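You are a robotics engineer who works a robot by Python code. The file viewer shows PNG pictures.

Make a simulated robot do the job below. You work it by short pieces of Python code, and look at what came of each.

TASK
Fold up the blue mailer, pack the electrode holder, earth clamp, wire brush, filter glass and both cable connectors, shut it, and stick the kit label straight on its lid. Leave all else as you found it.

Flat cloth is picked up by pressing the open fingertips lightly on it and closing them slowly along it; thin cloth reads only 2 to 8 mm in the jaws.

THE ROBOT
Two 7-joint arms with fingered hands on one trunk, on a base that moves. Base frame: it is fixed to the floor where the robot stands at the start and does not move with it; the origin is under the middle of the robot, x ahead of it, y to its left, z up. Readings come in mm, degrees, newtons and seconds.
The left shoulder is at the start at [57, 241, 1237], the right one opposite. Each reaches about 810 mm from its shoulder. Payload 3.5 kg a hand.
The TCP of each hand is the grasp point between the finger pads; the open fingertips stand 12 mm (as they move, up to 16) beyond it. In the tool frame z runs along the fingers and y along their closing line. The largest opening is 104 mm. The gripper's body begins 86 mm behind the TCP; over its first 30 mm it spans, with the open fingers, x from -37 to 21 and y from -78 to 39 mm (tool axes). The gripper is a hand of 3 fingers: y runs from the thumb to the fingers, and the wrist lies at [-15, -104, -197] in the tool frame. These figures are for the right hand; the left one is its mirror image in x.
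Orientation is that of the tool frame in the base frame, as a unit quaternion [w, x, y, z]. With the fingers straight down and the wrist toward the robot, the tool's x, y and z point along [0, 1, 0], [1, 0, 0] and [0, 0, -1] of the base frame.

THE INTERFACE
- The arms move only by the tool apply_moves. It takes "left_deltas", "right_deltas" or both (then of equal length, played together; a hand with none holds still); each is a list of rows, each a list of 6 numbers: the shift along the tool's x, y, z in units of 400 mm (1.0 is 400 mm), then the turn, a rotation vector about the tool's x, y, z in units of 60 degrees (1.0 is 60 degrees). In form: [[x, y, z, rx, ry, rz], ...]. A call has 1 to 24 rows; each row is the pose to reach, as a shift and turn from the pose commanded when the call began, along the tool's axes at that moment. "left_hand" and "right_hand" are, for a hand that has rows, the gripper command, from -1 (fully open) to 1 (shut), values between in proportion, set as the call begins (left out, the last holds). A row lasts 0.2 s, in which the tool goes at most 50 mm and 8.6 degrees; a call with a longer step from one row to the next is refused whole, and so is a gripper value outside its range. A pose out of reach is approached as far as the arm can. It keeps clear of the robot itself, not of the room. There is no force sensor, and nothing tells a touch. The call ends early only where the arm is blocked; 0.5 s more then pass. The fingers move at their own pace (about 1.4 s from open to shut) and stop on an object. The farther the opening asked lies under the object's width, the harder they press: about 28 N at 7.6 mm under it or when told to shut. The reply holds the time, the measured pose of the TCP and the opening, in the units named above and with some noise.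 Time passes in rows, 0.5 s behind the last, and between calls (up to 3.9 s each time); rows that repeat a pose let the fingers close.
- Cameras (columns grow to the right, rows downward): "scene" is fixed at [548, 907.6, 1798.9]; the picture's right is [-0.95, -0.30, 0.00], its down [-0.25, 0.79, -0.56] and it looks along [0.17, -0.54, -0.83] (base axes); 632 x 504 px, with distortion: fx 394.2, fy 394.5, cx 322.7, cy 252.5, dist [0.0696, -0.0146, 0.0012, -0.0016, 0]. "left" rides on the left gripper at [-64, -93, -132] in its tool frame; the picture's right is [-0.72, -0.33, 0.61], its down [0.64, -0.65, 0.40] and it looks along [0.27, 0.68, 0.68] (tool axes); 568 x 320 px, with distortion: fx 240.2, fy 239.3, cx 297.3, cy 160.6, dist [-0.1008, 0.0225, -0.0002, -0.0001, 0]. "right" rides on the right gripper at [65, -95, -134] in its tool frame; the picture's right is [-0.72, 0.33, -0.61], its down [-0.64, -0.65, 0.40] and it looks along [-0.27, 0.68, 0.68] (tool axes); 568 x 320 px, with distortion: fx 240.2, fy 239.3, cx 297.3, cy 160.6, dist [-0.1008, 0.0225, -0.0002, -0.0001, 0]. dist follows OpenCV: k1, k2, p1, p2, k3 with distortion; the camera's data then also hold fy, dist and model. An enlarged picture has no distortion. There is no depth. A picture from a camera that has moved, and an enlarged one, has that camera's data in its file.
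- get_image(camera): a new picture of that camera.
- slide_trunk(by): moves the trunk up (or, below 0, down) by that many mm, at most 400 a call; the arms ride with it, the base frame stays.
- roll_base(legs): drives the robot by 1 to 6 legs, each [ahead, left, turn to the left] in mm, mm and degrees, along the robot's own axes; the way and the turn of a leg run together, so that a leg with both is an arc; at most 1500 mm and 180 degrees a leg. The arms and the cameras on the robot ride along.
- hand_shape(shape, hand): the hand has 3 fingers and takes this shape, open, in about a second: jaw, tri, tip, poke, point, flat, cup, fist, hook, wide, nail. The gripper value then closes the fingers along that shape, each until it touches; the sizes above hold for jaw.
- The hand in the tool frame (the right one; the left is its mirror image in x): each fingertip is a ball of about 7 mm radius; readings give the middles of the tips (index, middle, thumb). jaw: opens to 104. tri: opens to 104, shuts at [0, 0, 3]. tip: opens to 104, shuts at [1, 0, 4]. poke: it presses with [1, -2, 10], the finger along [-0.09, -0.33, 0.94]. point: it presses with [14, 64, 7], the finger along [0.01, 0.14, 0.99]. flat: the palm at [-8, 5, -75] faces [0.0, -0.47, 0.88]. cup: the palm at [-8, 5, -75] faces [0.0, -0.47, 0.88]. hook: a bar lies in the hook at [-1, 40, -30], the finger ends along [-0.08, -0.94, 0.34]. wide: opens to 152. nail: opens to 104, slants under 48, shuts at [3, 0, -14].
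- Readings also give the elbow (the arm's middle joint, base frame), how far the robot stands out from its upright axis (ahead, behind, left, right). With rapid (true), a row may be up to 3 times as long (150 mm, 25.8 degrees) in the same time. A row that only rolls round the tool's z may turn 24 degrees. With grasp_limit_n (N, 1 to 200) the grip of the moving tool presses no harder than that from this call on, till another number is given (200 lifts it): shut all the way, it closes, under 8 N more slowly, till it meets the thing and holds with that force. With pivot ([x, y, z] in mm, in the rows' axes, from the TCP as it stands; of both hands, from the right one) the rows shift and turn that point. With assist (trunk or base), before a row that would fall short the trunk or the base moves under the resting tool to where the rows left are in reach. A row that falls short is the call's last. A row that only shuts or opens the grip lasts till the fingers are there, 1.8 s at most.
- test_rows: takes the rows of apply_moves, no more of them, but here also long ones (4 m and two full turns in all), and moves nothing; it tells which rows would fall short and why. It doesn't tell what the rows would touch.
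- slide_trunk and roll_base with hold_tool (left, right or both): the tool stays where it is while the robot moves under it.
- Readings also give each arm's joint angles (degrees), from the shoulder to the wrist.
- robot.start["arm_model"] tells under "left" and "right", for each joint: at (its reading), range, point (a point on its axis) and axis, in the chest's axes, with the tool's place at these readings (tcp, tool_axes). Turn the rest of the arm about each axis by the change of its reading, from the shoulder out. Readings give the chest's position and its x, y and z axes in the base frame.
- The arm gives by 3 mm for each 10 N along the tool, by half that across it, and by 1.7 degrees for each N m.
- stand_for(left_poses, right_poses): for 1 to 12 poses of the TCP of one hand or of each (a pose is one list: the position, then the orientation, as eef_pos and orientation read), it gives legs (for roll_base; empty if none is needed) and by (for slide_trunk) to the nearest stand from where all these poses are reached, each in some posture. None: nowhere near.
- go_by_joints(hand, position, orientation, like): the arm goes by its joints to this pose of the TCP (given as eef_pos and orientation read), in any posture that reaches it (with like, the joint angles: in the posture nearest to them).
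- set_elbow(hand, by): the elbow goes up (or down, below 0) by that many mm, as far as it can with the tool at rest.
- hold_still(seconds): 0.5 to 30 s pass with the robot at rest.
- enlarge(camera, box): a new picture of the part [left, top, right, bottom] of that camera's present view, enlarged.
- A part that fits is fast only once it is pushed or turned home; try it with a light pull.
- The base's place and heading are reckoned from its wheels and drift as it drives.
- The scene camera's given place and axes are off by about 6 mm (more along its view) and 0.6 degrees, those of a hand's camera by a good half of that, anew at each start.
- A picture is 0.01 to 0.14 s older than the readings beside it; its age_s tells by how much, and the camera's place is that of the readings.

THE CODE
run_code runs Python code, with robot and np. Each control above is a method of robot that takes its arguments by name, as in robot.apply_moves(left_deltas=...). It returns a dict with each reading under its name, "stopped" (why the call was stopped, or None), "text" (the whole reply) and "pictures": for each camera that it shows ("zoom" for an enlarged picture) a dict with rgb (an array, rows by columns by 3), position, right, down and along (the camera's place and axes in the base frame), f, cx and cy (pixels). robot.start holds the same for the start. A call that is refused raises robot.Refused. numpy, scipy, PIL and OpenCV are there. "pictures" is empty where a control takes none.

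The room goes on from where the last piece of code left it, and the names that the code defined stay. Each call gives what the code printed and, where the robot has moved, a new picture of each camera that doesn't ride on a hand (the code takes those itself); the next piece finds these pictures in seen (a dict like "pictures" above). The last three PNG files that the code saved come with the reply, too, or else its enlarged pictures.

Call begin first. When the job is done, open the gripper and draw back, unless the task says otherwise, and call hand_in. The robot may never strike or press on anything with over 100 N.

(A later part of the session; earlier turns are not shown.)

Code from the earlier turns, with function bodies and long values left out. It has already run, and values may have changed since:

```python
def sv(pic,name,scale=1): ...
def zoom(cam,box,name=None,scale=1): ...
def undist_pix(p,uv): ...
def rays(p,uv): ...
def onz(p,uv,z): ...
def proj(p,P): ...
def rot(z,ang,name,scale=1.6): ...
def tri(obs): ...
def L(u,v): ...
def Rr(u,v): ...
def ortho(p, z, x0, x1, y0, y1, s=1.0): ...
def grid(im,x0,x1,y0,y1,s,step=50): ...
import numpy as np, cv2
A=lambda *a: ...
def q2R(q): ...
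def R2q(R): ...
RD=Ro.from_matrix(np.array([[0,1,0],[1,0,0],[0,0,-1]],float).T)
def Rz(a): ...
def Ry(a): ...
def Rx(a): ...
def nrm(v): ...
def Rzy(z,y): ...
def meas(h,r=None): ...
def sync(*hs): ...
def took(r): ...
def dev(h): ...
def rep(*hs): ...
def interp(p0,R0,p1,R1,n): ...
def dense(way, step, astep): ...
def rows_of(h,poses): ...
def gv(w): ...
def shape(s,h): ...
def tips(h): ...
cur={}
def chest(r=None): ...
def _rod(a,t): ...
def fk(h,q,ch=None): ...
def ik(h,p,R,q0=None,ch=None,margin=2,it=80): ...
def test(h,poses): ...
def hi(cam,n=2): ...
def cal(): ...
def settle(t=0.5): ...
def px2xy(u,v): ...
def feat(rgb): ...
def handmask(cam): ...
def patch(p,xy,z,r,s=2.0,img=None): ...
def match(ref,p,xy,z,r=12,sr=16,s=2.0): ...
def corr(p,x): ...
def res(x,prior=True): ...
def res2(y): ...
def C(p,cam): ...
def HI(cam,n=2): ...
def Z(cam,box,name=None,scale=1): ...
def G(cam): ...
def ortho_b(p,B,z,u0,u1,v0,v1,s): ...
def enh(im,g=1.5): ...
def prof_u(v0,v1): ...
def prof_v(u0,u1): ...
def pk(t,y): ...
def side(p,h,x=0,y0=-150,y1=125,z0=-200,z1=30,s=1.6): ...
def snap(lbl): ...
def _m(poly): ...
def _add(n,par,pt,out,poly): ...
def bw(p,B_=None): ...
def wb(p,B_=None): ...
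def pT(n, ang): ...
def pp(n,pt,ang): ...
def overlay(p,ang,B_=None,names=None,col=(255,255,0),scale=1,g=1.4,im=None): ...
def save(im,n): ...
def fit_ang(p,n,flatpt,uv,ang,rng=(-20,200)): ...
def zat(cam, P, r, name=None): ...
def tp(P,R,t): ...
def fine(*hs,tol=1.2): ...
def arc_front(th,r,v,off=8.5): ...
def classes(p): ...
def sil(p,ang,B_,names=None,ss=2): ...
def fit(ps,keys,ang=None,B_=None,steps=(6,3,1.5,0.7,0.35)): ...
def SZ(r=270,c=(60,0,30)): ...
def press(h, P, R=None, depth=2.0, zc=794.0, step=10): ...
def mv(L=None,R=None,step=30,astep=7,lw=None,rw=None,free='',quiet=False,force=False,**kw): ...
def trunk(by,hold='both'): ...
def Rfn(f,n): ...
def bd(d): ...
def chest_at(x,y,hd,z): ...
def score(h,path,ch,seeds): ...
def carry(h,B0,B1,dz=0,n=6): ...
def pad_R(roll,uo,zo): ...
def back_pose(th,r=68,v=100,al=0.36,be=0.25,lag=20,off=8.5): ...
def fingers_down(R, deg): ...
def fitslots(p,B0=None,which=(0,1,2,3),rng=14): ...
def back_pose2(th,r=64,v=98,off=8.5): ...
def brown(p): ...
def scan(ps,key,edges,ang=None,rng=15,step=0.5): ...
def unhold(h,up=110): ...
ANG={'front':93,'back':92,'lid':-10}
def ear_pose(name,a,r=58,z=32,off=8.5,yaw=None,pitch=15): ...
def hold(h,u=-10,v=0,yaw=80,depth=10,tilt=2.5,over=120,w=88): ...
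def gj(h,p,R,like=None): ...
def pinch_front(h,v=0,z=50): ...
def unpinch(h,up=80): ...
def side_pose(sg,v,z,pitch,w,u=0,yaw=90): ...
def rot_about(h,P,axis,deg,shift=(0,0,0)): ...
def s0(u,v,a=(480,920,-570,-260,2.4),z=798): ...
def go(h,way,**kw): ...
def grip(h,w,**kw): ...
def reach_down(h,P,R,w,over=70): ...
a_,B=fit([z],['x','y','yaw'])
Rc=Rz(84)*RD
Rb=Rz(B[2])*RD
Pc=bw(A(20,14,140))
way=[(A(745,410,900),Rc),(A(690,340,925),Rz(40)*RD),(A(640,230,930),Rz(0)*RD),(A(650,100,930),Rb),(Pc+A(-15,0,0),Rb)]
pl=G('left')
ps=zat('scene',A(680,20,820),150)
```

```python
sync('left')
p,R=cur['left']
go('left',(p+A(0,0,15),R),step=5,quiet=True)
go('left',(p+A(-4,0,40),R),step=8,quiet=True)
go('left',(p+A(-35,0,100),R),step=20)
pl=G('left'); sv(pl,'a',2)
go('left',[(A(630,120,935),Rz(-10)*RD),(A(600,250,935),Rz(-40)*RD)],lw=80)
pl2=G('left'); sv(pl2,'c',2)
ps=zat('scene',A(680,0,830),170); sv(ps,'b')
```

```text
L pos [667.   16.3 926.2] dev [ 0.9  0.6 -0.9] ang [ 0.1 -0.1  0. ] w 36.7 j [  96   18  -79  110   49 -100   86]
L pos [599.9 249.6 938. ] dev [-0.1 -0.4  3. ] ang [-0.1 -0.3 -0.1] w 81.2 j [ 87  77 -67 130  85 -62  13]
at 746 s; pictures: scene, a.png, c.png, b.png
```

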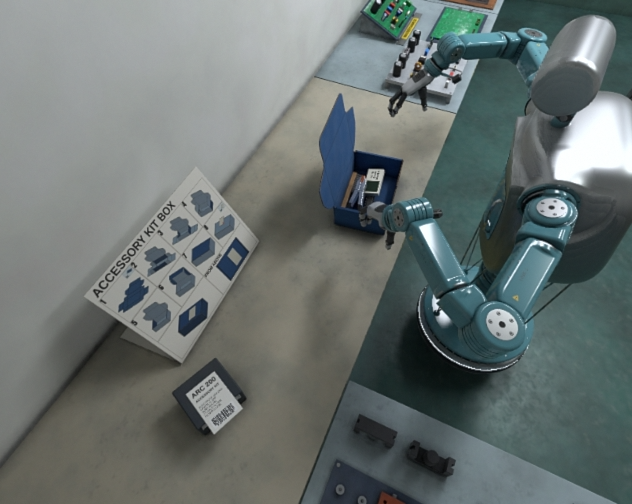

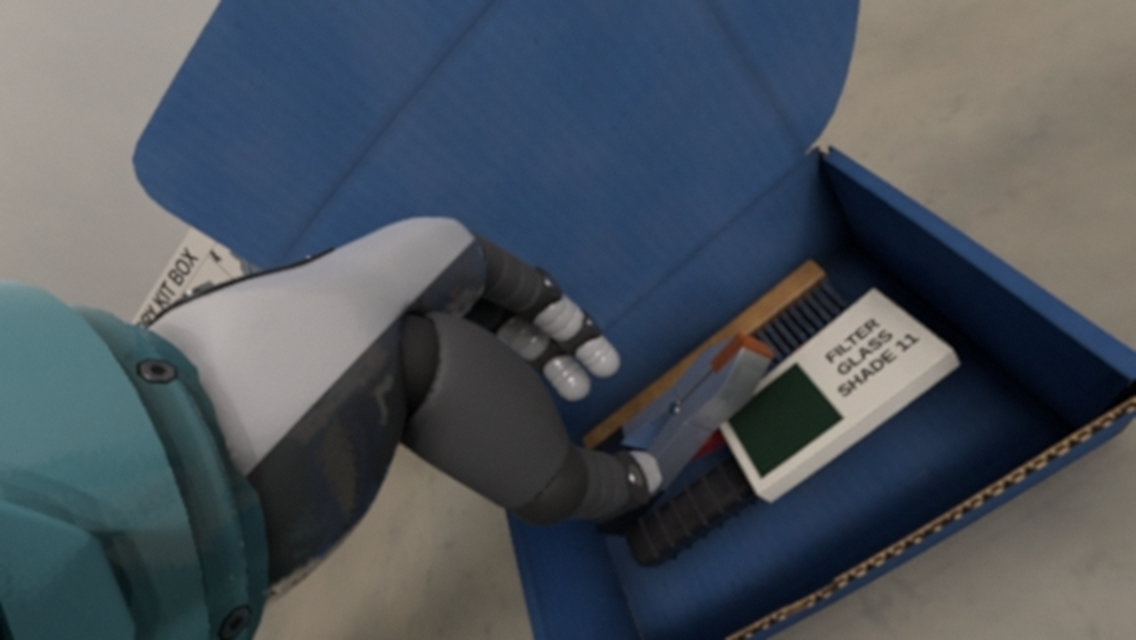

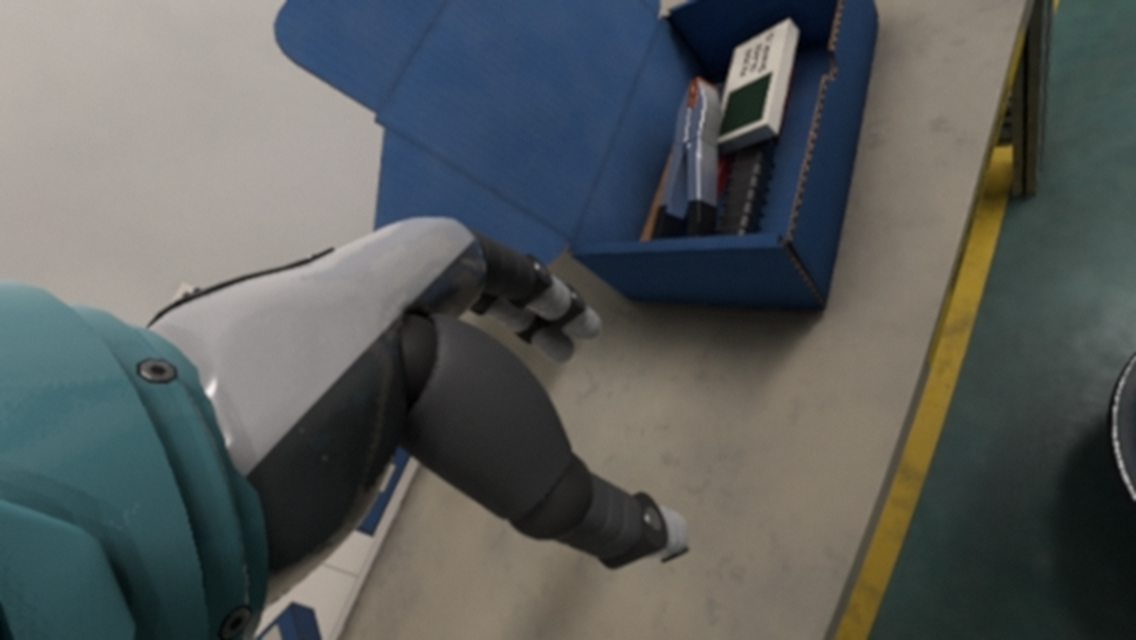

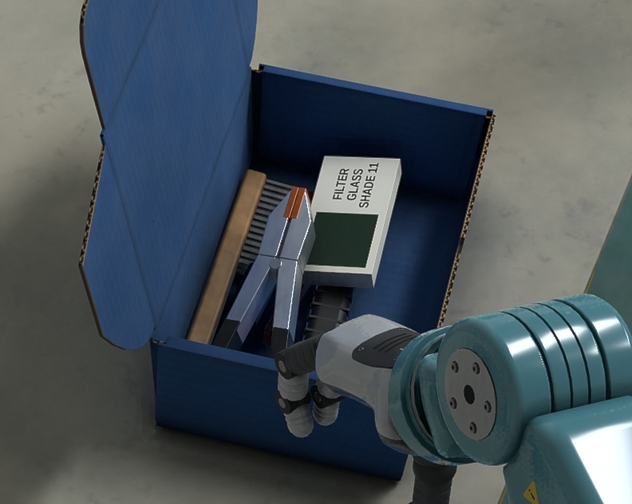

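```python
r=tri([(pl,(741/2,336/2)),(pl2,(697/2,78/2)),(ps,(299,188))]); print(r)
P=r[0] if isinstance(r,tuple) else r
print(wb(P))
# glass corners
for obs in [[(pl,(872/2,289/2)),(pl2,(735/2,47/2)),(ps,(324,156))],[(pl,(951/2,348/2)),(pl2,(790/2,19/2)),(ps,(400,158))],[(pl,(757/2,491/2)),(pl2,(770/2,124/2)),(ps,(372,275))]]:
    r=tri(obs); P=r[0] if isinstance(r,tuple) else r; print(wb(P), r[1] if isinstance(r,tuple) else '')
ps2=zat('scene',A(720,0,900),300)
ang,B1=fit([ps2],['lid'])
print(ang,B1)
save(overlay(ps2,ang,B1,scale=2),'a')
save(overlay(pl2,ang,B1,scale=2),'b')
```

```text
(array([704.6, -31.3, 853.9]), [1.4, 1.6, 0.4])
[ 32.8 -32.8  73.9]
[ 26.4 -98.1  44.1] [0.5, 0.4, 0.4]
[ -25.5 -100.1   52.9] [0.8, 1.0, 0.9]
[-27.5   8.6  48.7] [1.8, 1.4, 0.7]
{'front': 88.0, 'back': 86.0, 'lid': -9.7, 'fl': 92.0, 'bl': 89.5, 'fr': 85.5, 'br': 88.5, 'sl': 90.0, 'pl': 90.0, 'il': 90.0, 'sr': 90.0, 'pr': 90.0, 'ir': 90.0} [670.7, 0.35, 1.94]
at 746 s; pictures: a.png, b.png
```

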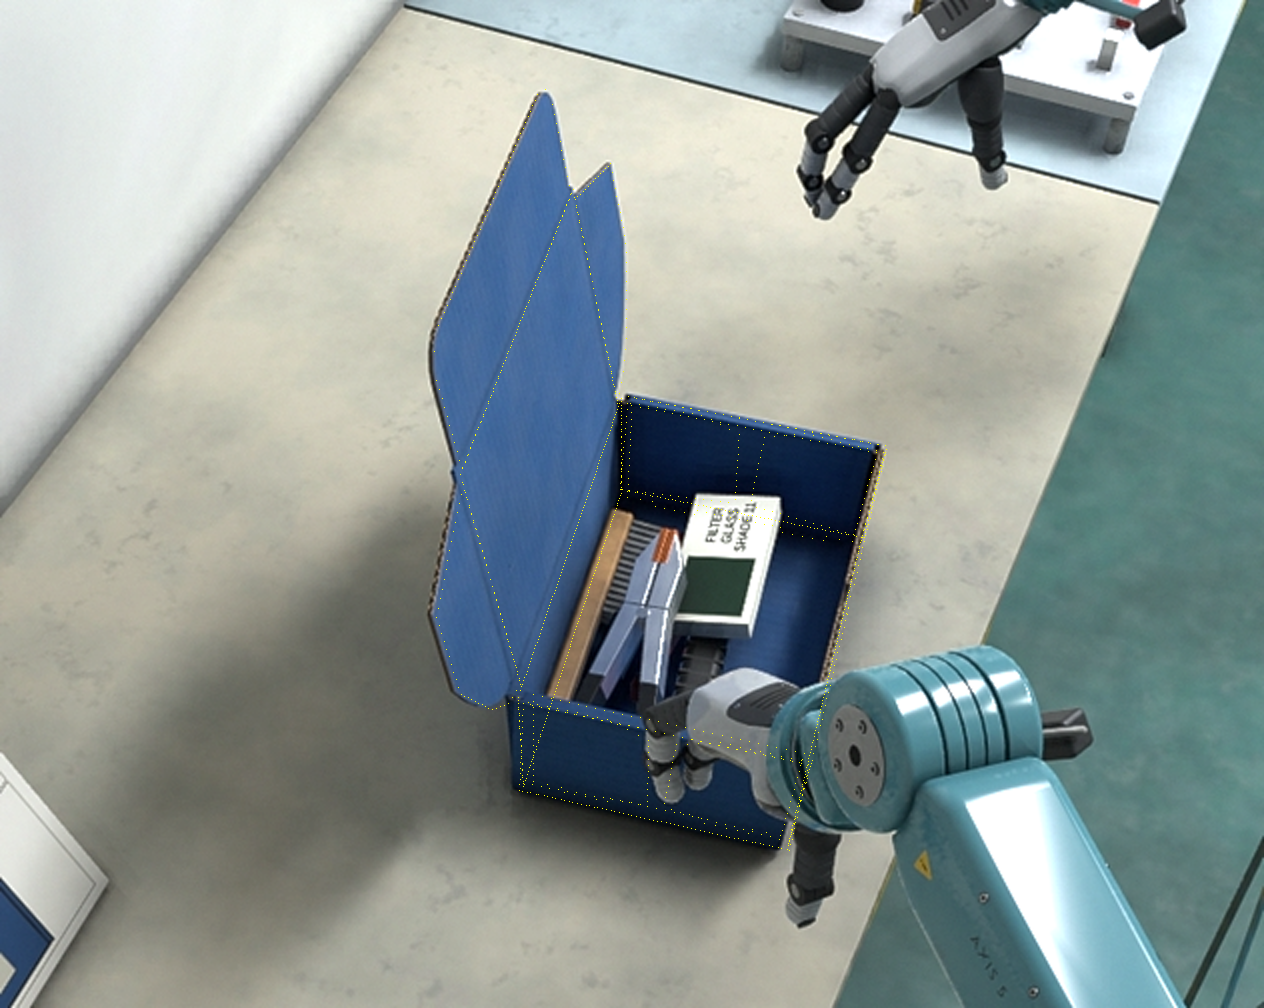

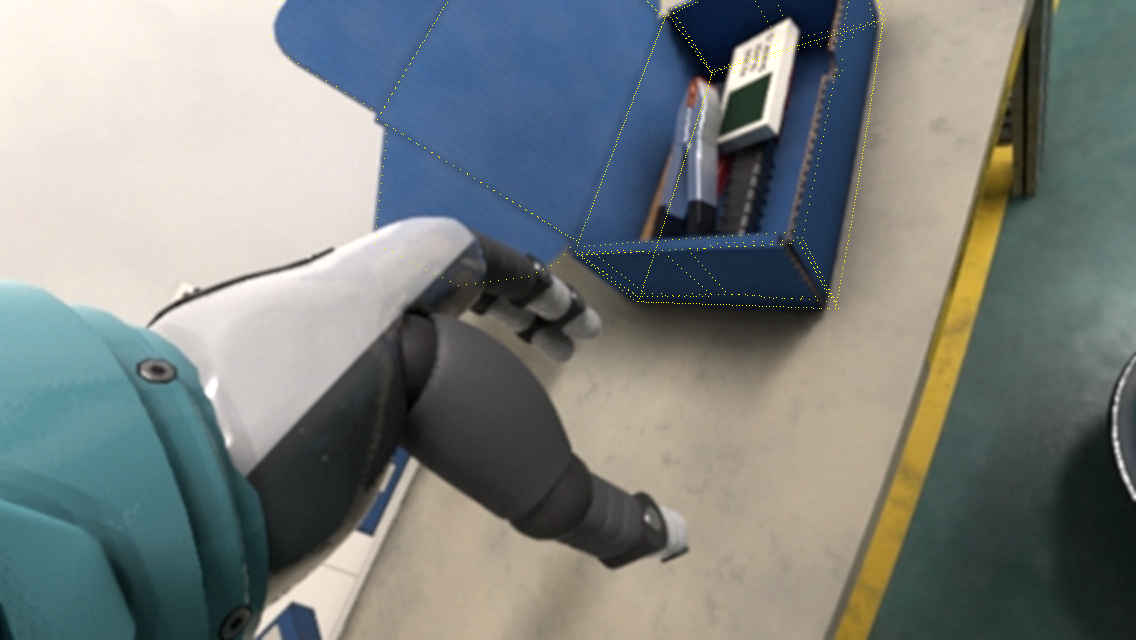

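```python
ANG['lid']=-9.7
cands=[k for k,v in globals().items() if isinstance(v,dict) and 'tuck' in v and k not in('ANG','ang')]
print(cands)
for k in cands:
    v=globals()[k]
    for n in ['back','lid','tuck','dl','dr']:
        if n in v: print(k,n,v[n])
    break
for n,pt in [('lid',(163,0)),('lid',(323,0)),('tuck',(399,0)),('dl',(260,194))]:
    try: print(n,pt,pp(n,pt,ANG))
    except Exception as e: print(e)
print(robot.start['arm_model']['right'])
```

```text
['PAN', 'EDGE']
PAN back {'par': 'floor', 'pt': array([81.4,  0. ,  0. ]), 'out': array([1., 0., 0.]), 'poly': array([[  81.4, -130.5,    0. ],
       [  81.4,  130.5,    0. ],
       [ 162.8,  130.5,    0. ],
       [ 162.8, -130.5,    0. ]])}
PAN lid {'par': 'back', 'pt': array([162.8,   0. ,   0. ]), 'out': array([1., 0., 0.]), 'poly': array([[ 162.8, -122.5,    0. ],
       [ 162.8,  122.5,    0. ],
       [ 322.6,  122.5,    0. ],
       [ 322.6, -122.5,    0. ]])}
PAN tuck {'par': 'lid', 'pt': array([322.6,   0. ,   0. ]), 'out': array([1., 0., 0.]), 'poly': array([[ 322.6, -118. ,    0. ],
       [ 322.6,  118. ,    0. ],
       [ 380. ,  118. ,    0. ],
       [ 393. ,  112. ,    0. ],
       [ 398.5,   99. ,    0. ],
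       [ 398.5,  -99. ,    0. ],
       [ 393. , -112. ,    0. ],
       [ 380. , -118. ,    0. ]])}
PAN dl {'par': 'lid', 'pt': array([  0. , 122.5,   0. ]), 'out': array([0., 1., 0.]), 'poly': array([[165. , 122.5,   0. ],
       [172.6, 145. ,   0. ],
       [190.3, 166. ,   0. ],
       [233.3, 194.5,   0. ],
       [290.3, 194.5,   0. ],
       [315.6, 122.5,   0. ]])}
PAN dr {'par': 'lid', 'pt': array([   0. , -122.5,    0. ]), 'out': array([ 0., -1.,  0.]), 'poly': array([[ 165. , -122.5,    0. ],
       [ 172.6, -145. ,    0. ],
       [ 190.3, -166. ,    0. ],
       [ 233.3, -194.5,    0. ],
       [ 290.3, -194.5,    0. ],
       [ 315.6, -122.5,    0. ]])}
matmul: Input operand 1 has a mismatch in its core dimension 0, with gufunc signature (n?,k),(k,m?)->(n?,m?) (size 3 is different from 2)
matmul: Input operand 1 has a mismatch in its core dimension 0, with gufunc signature (n?,k),(k,m?)->(n?,m?) (size 3 is different from 2)
matmul: Input operand 1 has a mismatch in its core dimension 0, with gufunc signature (n?,k),(k,m?)->(n?,m?) (size 3 is different from 2)
matmul: Input operand 1 has a mismatch in its core dimension 0, with gufunc signature (n?,k),(k,m?)->(n?,m?) (size 3 is different from 2)
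{'at': [20.57, 29.53, -1.93, 139.95, 28.37, -111.23, 25.13], 'range': [[-66.0, 170.0], [-23.0, 147.0], [-147.0, 147.0], [2.0, 144.0], [-164.0, 164.0], [-115.0, 115.0], [-172.0, 172.0]], 'point': [[20.0, -173.5, 0.0], [20.0, -240.5, 0.0], [47.7, -285.1, -73.7], [139.3, -388.3, -236.0], [198.7, -361.5, -168.9], [269.1, -286.5, -10.0], [306.6, -286.5, -50.3]], 'axis': [[0.0, -1.0, 0.0], [-0.9362, 0.0, -0.3514], [0.3057, -0.4929, -0.8146], [-0.1415, -0.8696, 0.4731], [0.3718, 0.3962, 0.8395], [0.3115, -0.9052, 0.2893], [0.6806, 0.0001, -0.7327]], 'slides': [False, False, False, False, False, False, False], 'tcp': [393.2, -271.4, -195.5], 'tool_axes': [[-0.0004, 1.0, -0.0003], [0.9947, 0.0004, 0.1026], [0.1026, -0.0002, -0.9947]]}
at 746 s; pictures: none, as the robot has not moved
```

```python
for n,pt in [('floor',(0,0,0)),('back',(162.8,0,0)),('lid',(322.6,0,0)),('tuck',(398.5,0,0)),('dl',(260,194,0)),('front',(-162.8,0,0))]:
    try: print(n,pt,pp(n,np.array(pt,float),ANG))
    except Exception as e: print(n,e)
```

```text
floor (0, 0, 0) [0.  0.  1.5]
back (162.8, 0, 0) [87.1  0.  82.7]
lid (322.6, 0, 0) [124.9   0.  238. ]
tuck (398.5, 0, 0) [142.9   0.  311.7]
dl (260, 194, 0) [110.1 194.  177.1]
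front (-162.8, 0, 0) [-84.2   0.   82.9]
at 746 s; pictures: none, as the robot has not moved
```

```python
HH=np.array([87.1,0,82.7]); LL=159.8
def dvec(a): a=np.radians(a); return A(-np.cos(a),0,np.sin(a))
def nvec(a): a=np.radians(a); return A(np.sin(a),0,np.cos(a))
def lidp(phi,s,v=0,n=0): return HH+s*dvec(phi)+n*nvec(phi)+A(0,v,0)
def tuckp(phi,th,r,v=0,n=0): return lidp(phi,LL,v)+r*dvec(phi-th)+n*nvec(phi-th)
def Rp(p,yaw=0): return Rz(B[2]+yaw)*Ry(-p)*RD
def tuck_pose(phi,th,mis,v=-30,r=64):
    p=90-(phi-th)+mis
    R=Rp(p)
    return tp(bw(tuckp(phi,th,r,v)),R,A(0,0,3))
seq=[(103.7,0,12),(94,3,10),(93,10,8),(95,20,5),(98,35,0),(100,50,-5),(101,70,-12),(102,85,-18),(102,100,-22)]
ps_=[tuck_pose(*s) for s in seq]
for q in ps_: print(q[0], q[0]+q[1].apply([-15,-104,-197]))
P0,R0=ps_[0]
pre=[(A(660,-220,1050),Rp(10,15)),(A(740,-100,1130),Rp(5,5)),(P0+A(5,0,45),R0)]
print(test('right',pre+ps_))
```

```text
[ 811.8  -24.9 1083.1] [ 714.3  -43.2 1283.1]
[ 770.6  -26.3 1089.1] [ 637.6  -45.8 1267.4]
[ 758.6  -26.7 1088.7] [ 607.7  -46.8 1252.1]
[ 755.1  -26.8 1086.5] [ 590.6  -47.4 1236.1]
[ 750.6  -27.  1080.6] [ 569.1  -48.1 1209. ]
[ 743.7  -27.2 1071.6] [ 546.1  -48.9 1173.3]
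[ 732.2  -27.6 1054.6] [ 517.8  -49.9 1112.9]
[ 728.3  -27.7 1039.4] [ 508.   -50.2 1067.2]
[ 725.3  -27.8 1022.5] [ 503.7  -50.3 1007.6]
every row is in reach
right fingertips at the last pose, as now bent (base frame): [[751.0, -20.0, 1072.0], [753.0, -37.0, 1072.0], [703.0, -27.0, 964.0]]
at 746 s; pictures: scene
```

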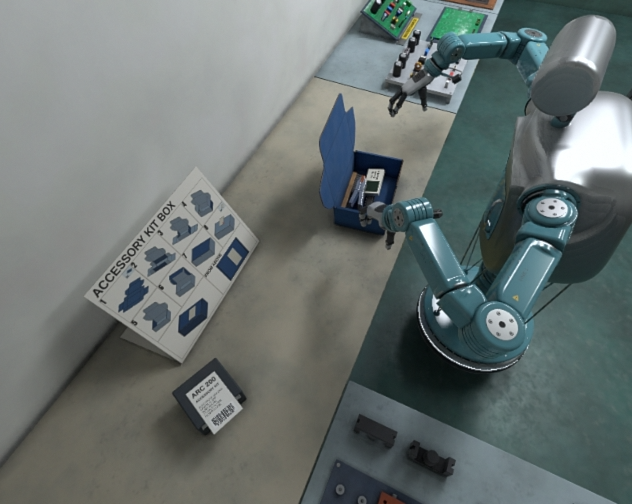

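```python
Lv=(A(660,330,990),Rz(-55)*Ry(-15)*RD)
print(test('left',[Lv]))
go('left',Lv,quiet=True)
go('right',[(A(640,-280,1000),Rp(5,25)),(A(690,-180,1110),Rp(8,12)),(A(760,-70,1135),Rp(3,3)),(P0+A(8,0,42),R0)],rw=36)
sv(G('right'),'a',2); sv(G('left'),'b',2)
ps=zat('scene',A(760,0,1000),260); save(overlay(ps,ANG,scale=1),'c')
```

```text
every row is in reach
left fingertips at the last pose, as now bent (base frame): [[682.0, 288.0, 999.0], [696.0, 298.0, 999.0], [634.0, 367.0, 976.0]]
R pos [ 820.6  -24.3 1123. ] dev [ 0.8  0.6 -2.1] ang [ 0.2 -0.2  0.2] w 35.5 j [116  -4 -61  41  55 -91  37]
at 751 s; pictures: scene, a.png, b.png, c.png
```

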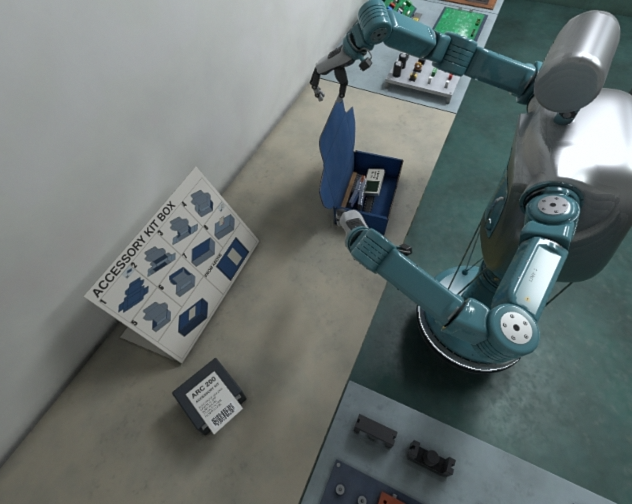

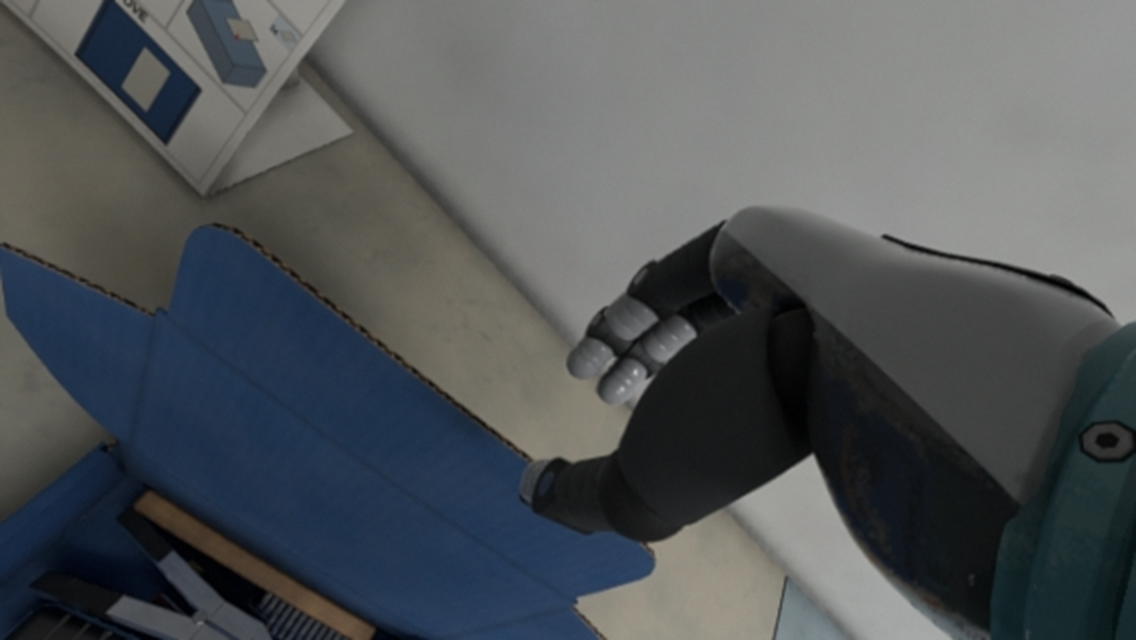

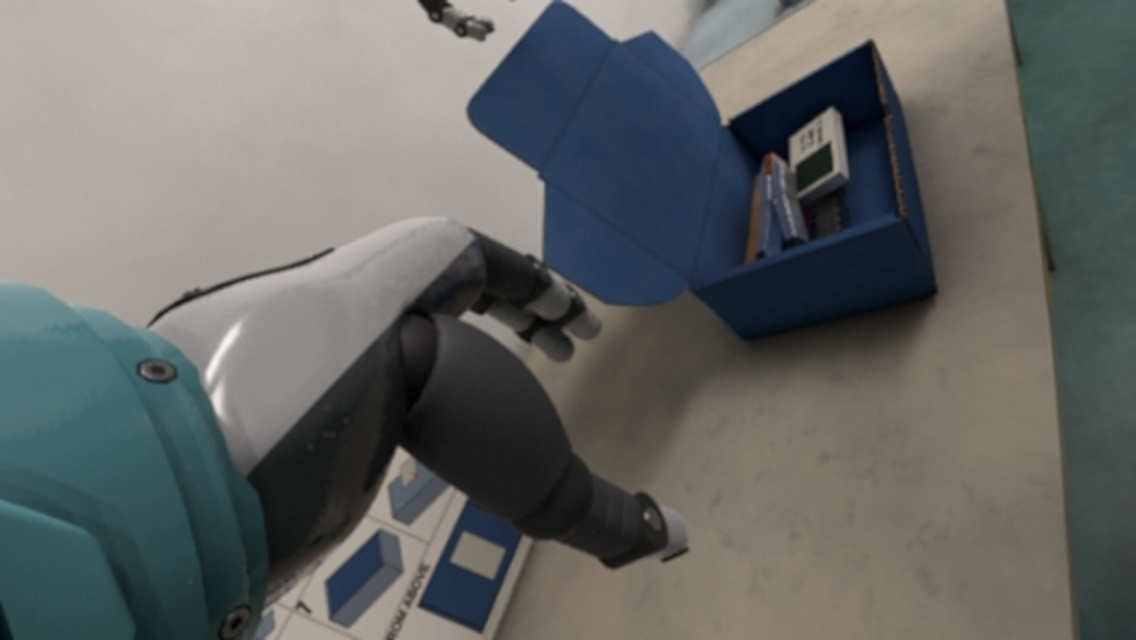

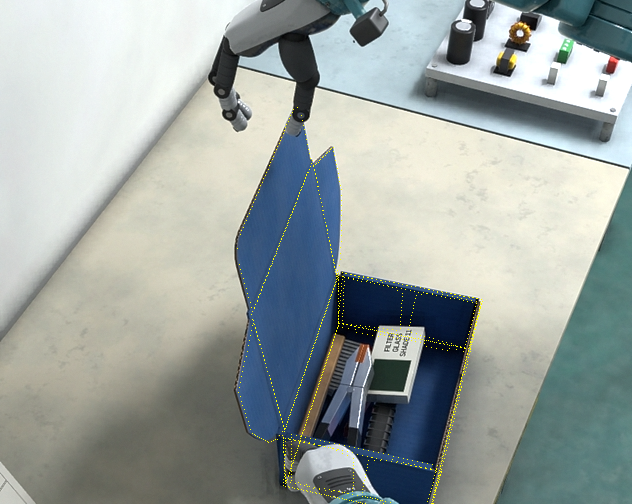

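```python
pr=G('right')
save(overlay(pr,ANG,scale=2,g=1.8),'a')
for uv in [(128/2,508/2),(118/2,520/2),(42/2,574/2),(30/2,588/2),(148/2,491/2),(133/2,505/2)]:
    print([wb(onz(pr,uv,780+z)) for z in (5,25)])
sync('right')
go('right',(P0,R0),step=12)
grip('right',0,grasp_limit_n=20); settle(0.4)
rep('right')
sv(G('right'),'b',2); sv(G('left'),'c',2)
```

```text
[array([[ 64.5, 107.7,   5. ]]), array([[ 64.4, 104.7,  25. ]])]
[array([[ 55.6, 106.6,   5. ]]), array([[ 55.8, 103.6,  25. ]])]
[array([[ 12.6, 114.8,   5. ]]), array([[ 14.7, 111.4,  25. ]])]
[array([[  4.7, 113.3,   5. ]]), array([[  7., 110.,  25.]])]
[array([[ 79.6, 106.4,   5. ]]), array([[ 78.8, 103.4,  25. ]])]
[array([[ 67.6, 106.8,   5. ]]), array([[ 67.3, 103.8,  25. ]])]
R pos [ 811.1  -23.7 1082.4] dev [-0.7  1.2 -0.7] ang [-0.5 -0.1  0. ] w 35.5 j [113   2 -67  54  58 -91  44]
R pos [ 811.   -23.5 1082.4] dev [-0.8  1.4 -0.7] ang [-0.3  0.1  0. ] w 0.0 j [113   2 -67  54  58 -91  44]
Traceback (most recent call last):
  File "code123", line 7, in <module>
    grip('right',0,grasp_limit_n=20); settle(0.4)
                                      ~~~~~~^^^^^
  File "code9", line 2, in settle
    took(robot.hold_still(seconds=t))
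         ~~~~~~~~~~~~~~~~^^^^^^^^^^^
Refused: 0.4 is not a number from 0.5 to 30
at 755 s; pictures: scene, a.png
```

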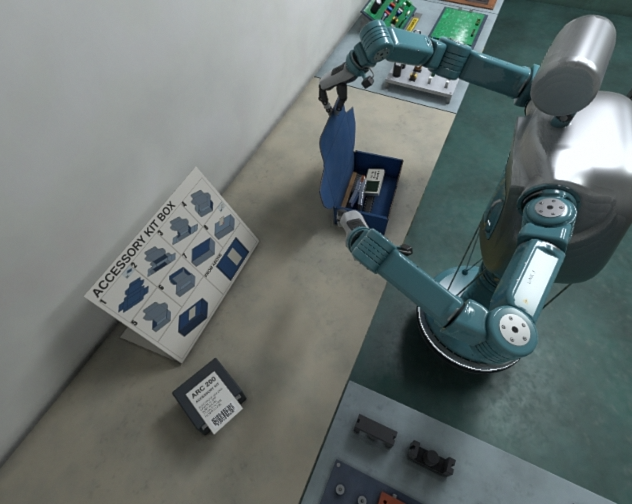

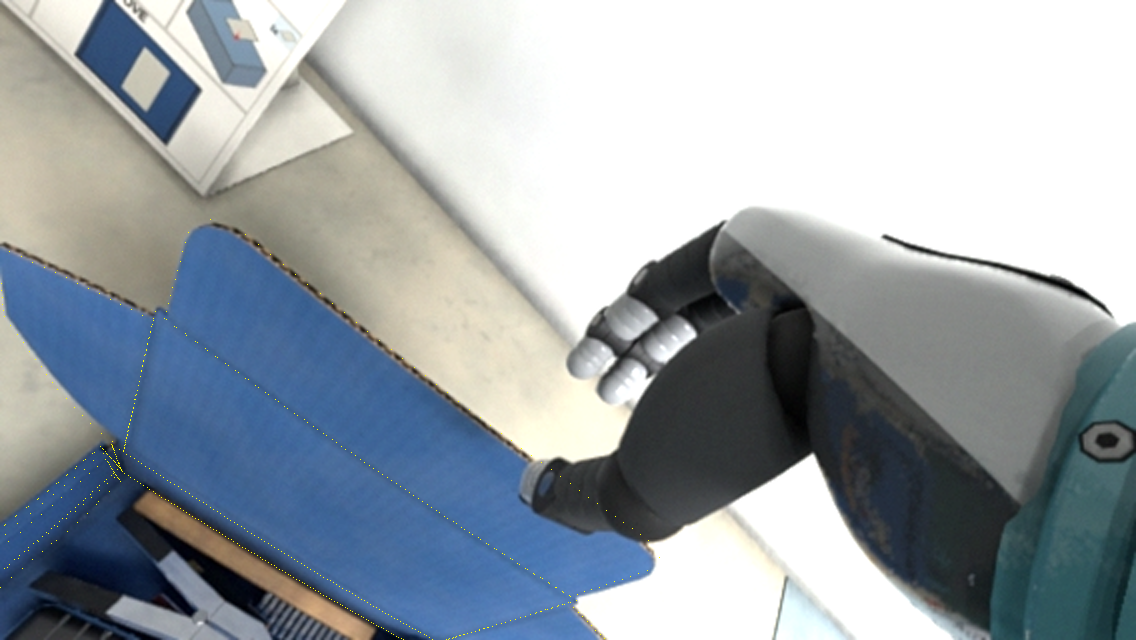

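```python
sv(G('right'),'a',2)
go('right',ps_[1:5],step=12,astep=5)
sv(G('right'),'b',2)
pl=G('left'); a2=dict(ANG); a2.update(lid=180-86-98,tuck=35); save(overlay(pl,a2,scale=2),'c')
```

```text
R pos [ 749.1  -24.  1086.4] dev [-1.5  3.   5.8] ang [-0.1 -0.4  0.1] w 0.0 j [105  19 -73 106  33 -94  74]
at 757 s; pictures: scene, a.png, b.png, c.png
```

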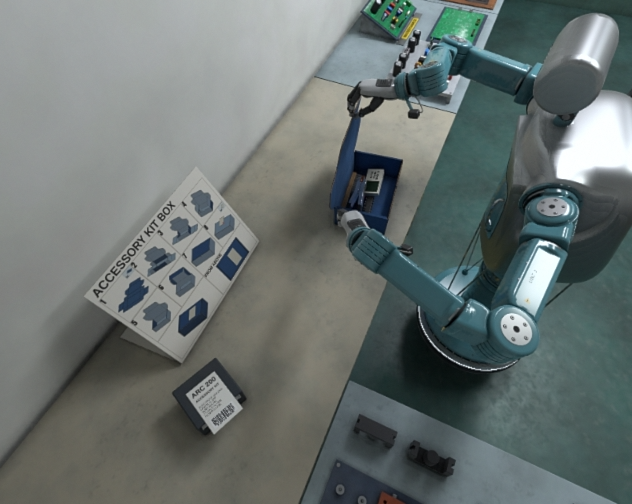

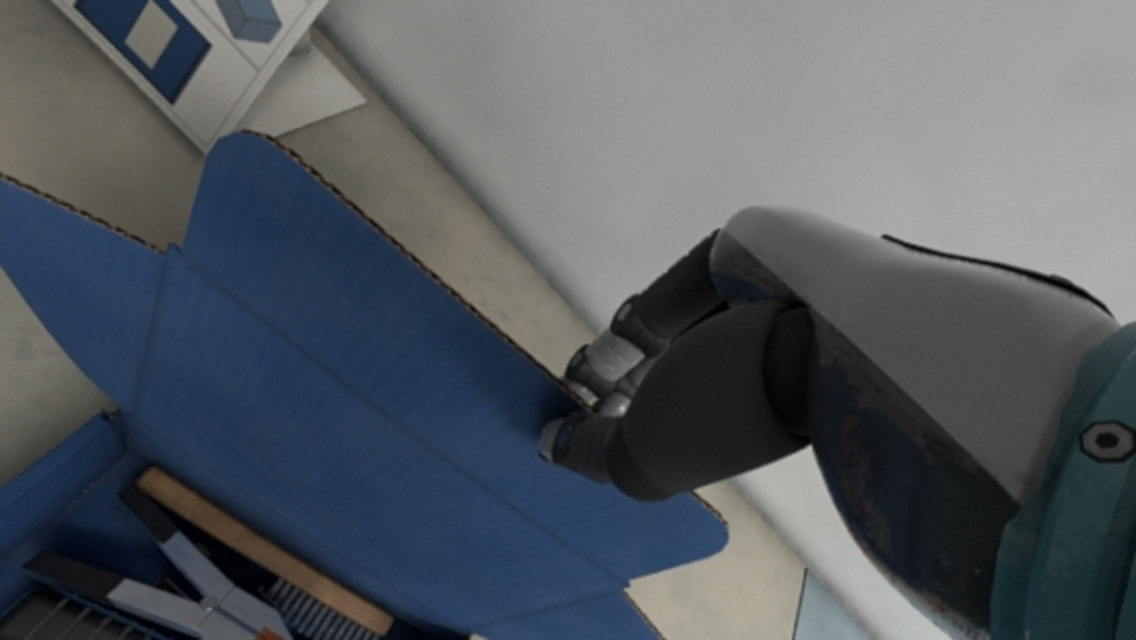

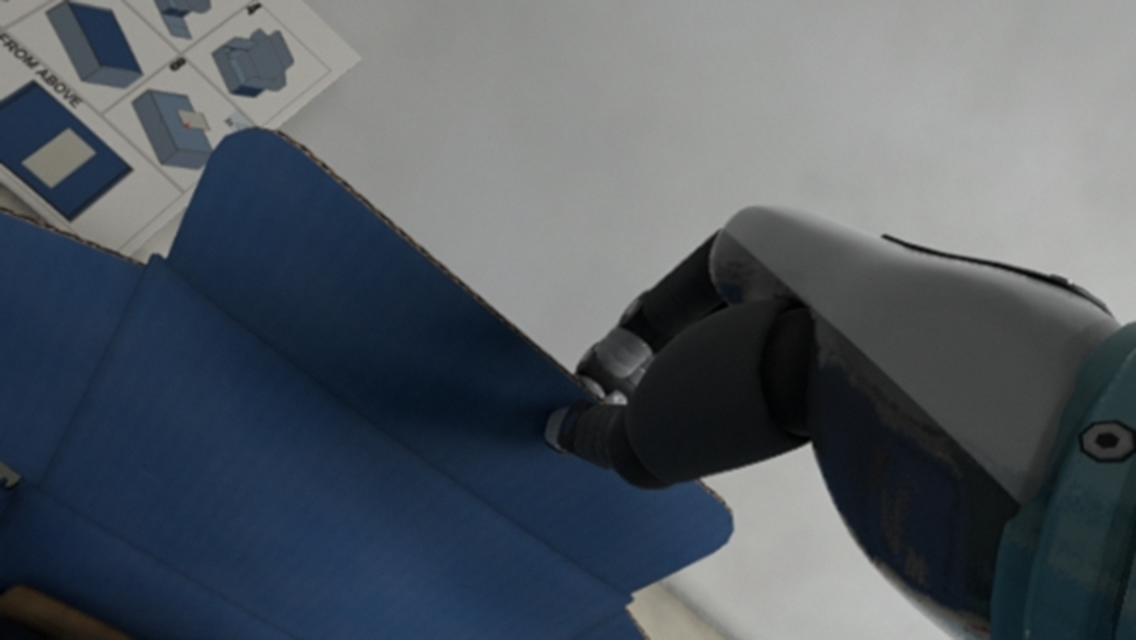

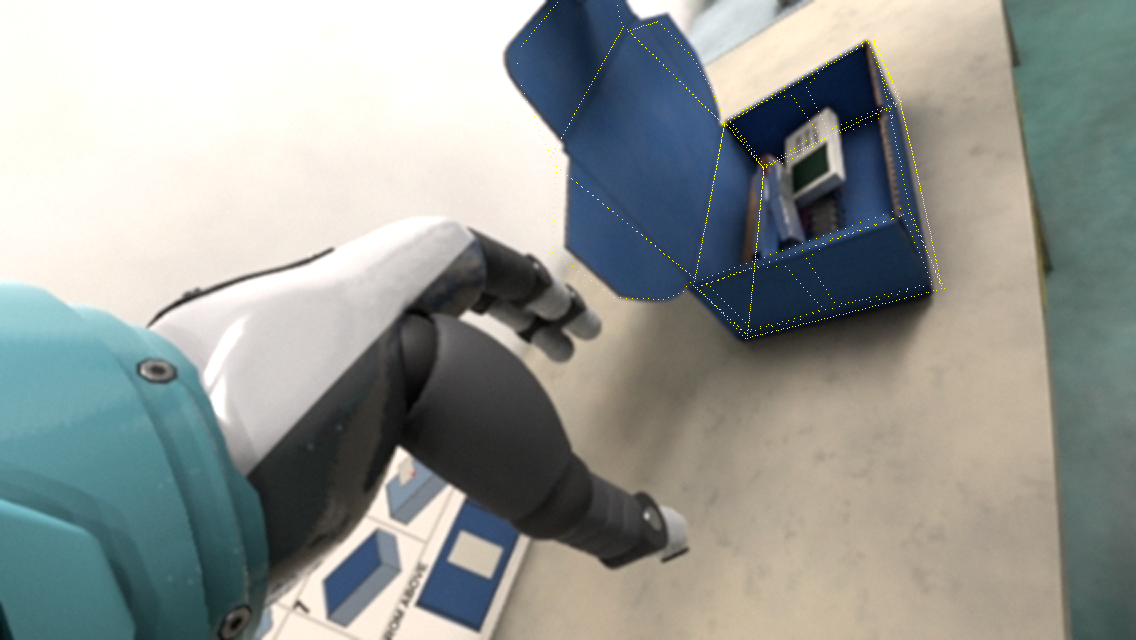

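```python
ps=zat('scene',A(740,0,1000),220)
a3,_=fit([pl,ps],['lid','tuck'],ang=a2); print(a3['lid'],a3['tuck'])
save(overlay(pl,a3,scale=2),'a'); save(overlay(ps,a3,scale=2),'b')
print([wb(t) for t in tips('right')])
```

```text
3.0 11.2
[array([ 85. , -24.8, 305.7]), array([ 86.1, -35.4, 305.4]), array([ 73.5, -27.4, 302. ])]
at 757 s; pictures: a.png, b.png
```

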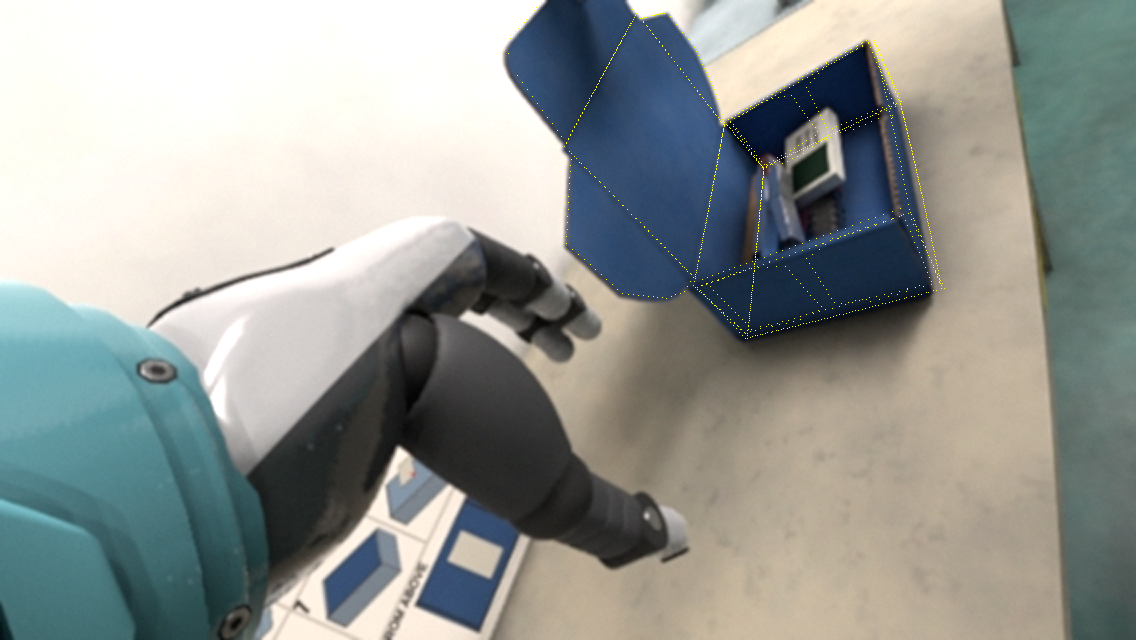

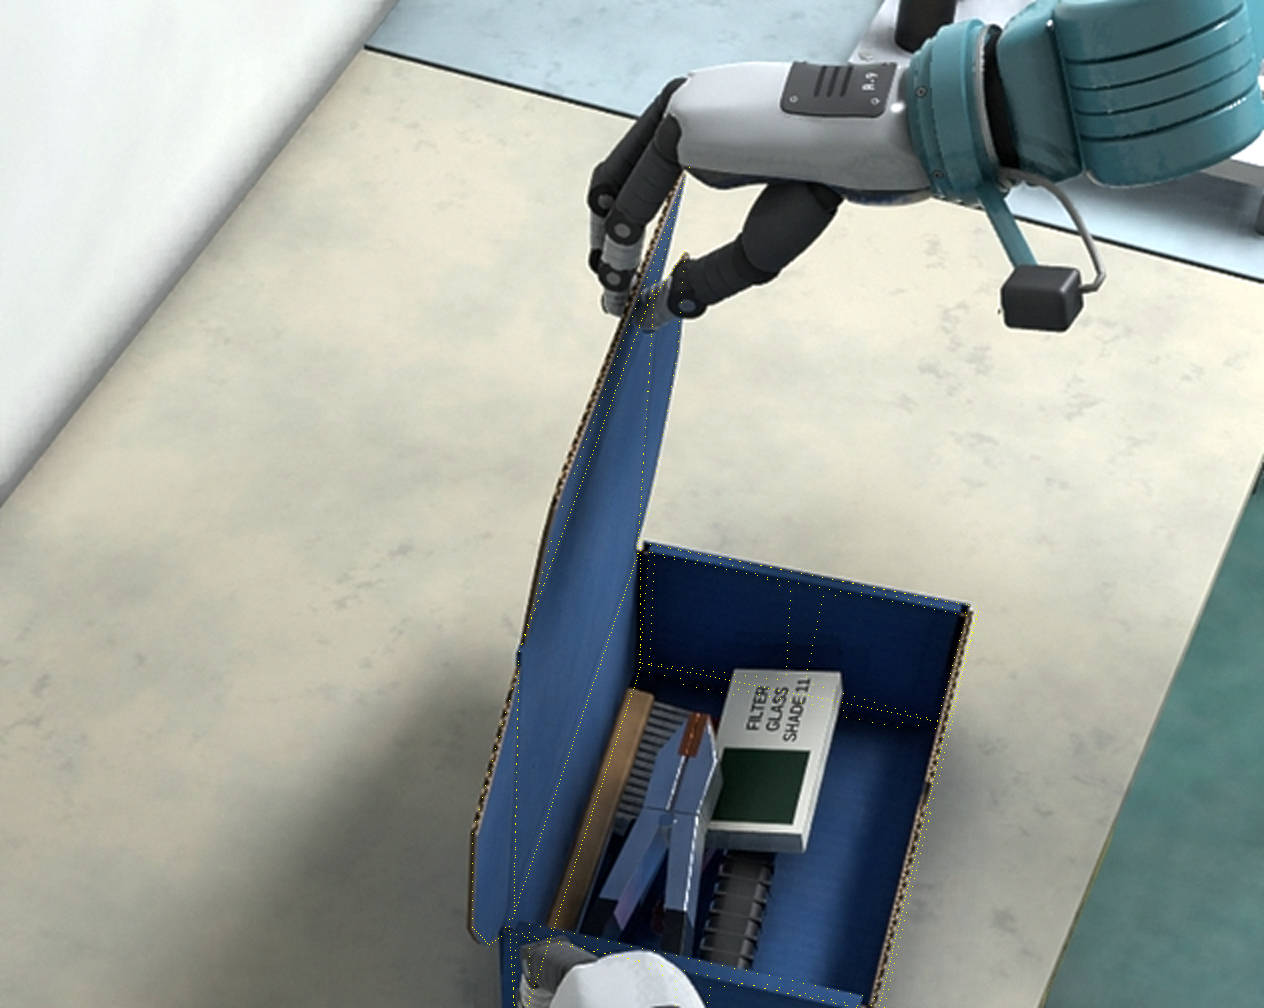

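```python
for s in [(97,42,-2),(99,50,-5)]:
    go('right',tuck_pose(*s),step=6,astep=4)
    if np.linalg.norm(dev('right')[0])>10: break
pl=G('left'); ps=zat('scene',A(740,0,1000),220)
a2=dict(ANG); a2.update(lid=-3,tuck=40)
a3,_=fit([pl,ps],['lid','tuck'],ang=a2); print(a3['lid'],a3['tuck'])
save(overlay(pl,a3,scale=2),'a'); save(overlay(ps,a3,scale=1),'b')
```

```text
R pos [ 737.3  -24.1 1083.3] dev [-2.6  3.2  7. ] ang [ 0.2 -0.6  0.4] w 0.0 j [104  20 -76 113  26 -96  78]
R pos [ 736.4  -22.8 1082.6] dev [-3.6  4.5 11.3] ang [ 0.  -0.9  0.4] w 0.0 j [103  20 -77 115  22 -96  80]
4.5 13.4
at 759 s; pictures: scene, a.png, b.png
```

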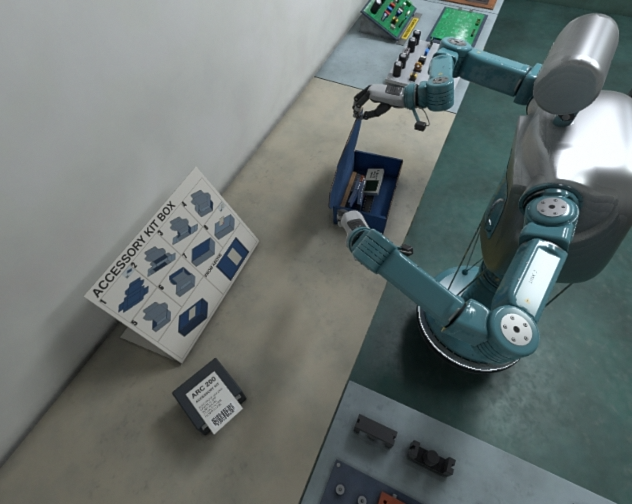

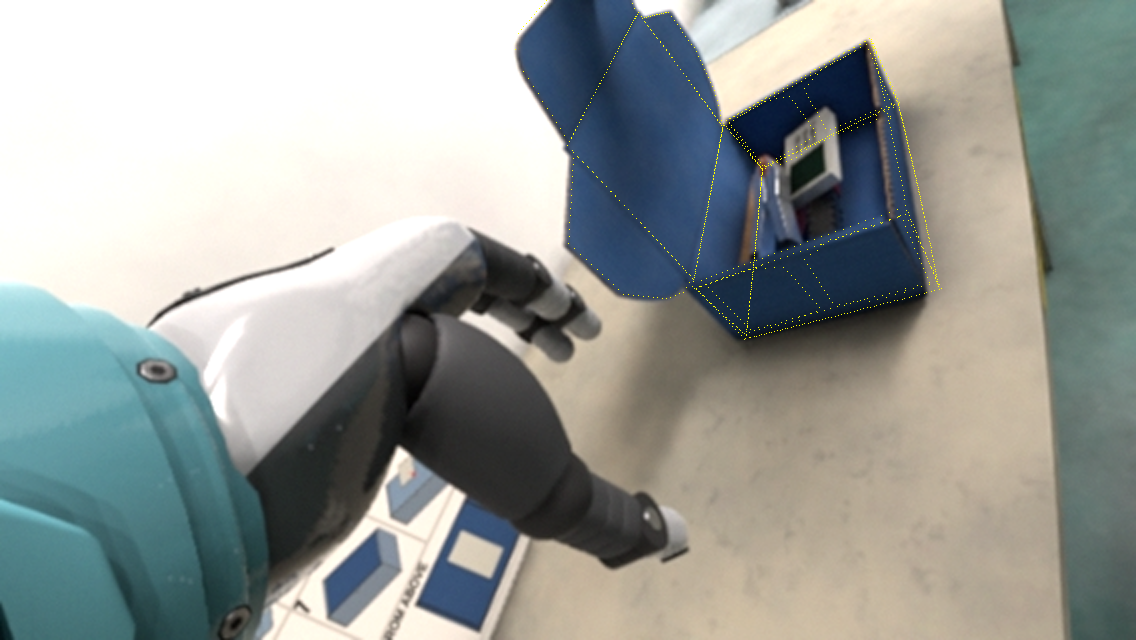

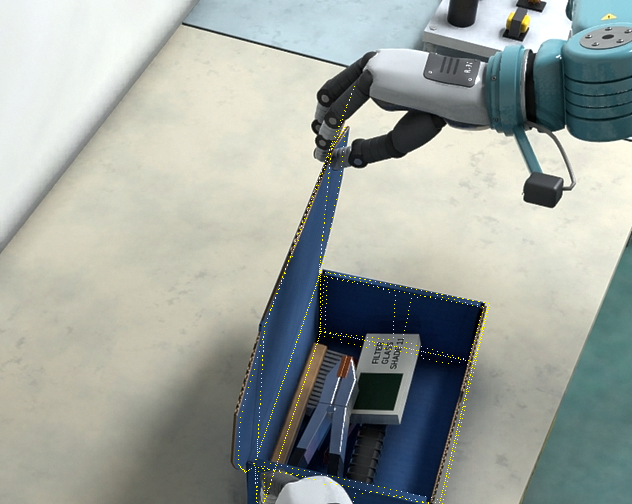

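```python
go('right',[tuck_pose(93,22,8),tuck_pose(95,8,10)],step=6,astep=4)
grip('right',14,grasp_limit_n=200)
go('right',tuck_pose(101,2,12),step=8,astep=4)
pl=G('left'); ps=zat('scene',A(720,0,930),260)
a2=dict(ANG); a2.update(lid=-7,tuck=2)
a3,B1=fit([pl,ps],['lid','tuck','x','y','yaw'],ang=a2); print(a3['lid'],a3['tuck'],B1)
save(overlay(pl,a3,B1,scale=2),'a'); save(overlay(ps,a3,B1,scale=2),'b')
```

```text
R pos [ 768.6  -26.3 1087.8] dev [-0.1  0.  -0.9] ang [-0.4  0.2  0.1] w 0.0 j [108  14 -69  89  47 -94  63]
R pos [ 767.4  -25.  1088.6] dev [-1.3  1.3 -0.1] ang [-0.2  0.  -0.1] w 14.1 j [108  14 -69  89  47 -94  63]
R pos [ 799.5  -24.  1087.2] dev [0.4 1.3 1.4] ang [-0.5  0.1 -0.1] w 14.4 j [110   6 -67  67  54 -92  51]
-5.6 4.9 [672.8, 0.0, 1.73]
at 763 s; pictures: scene, a.png, b.png
```

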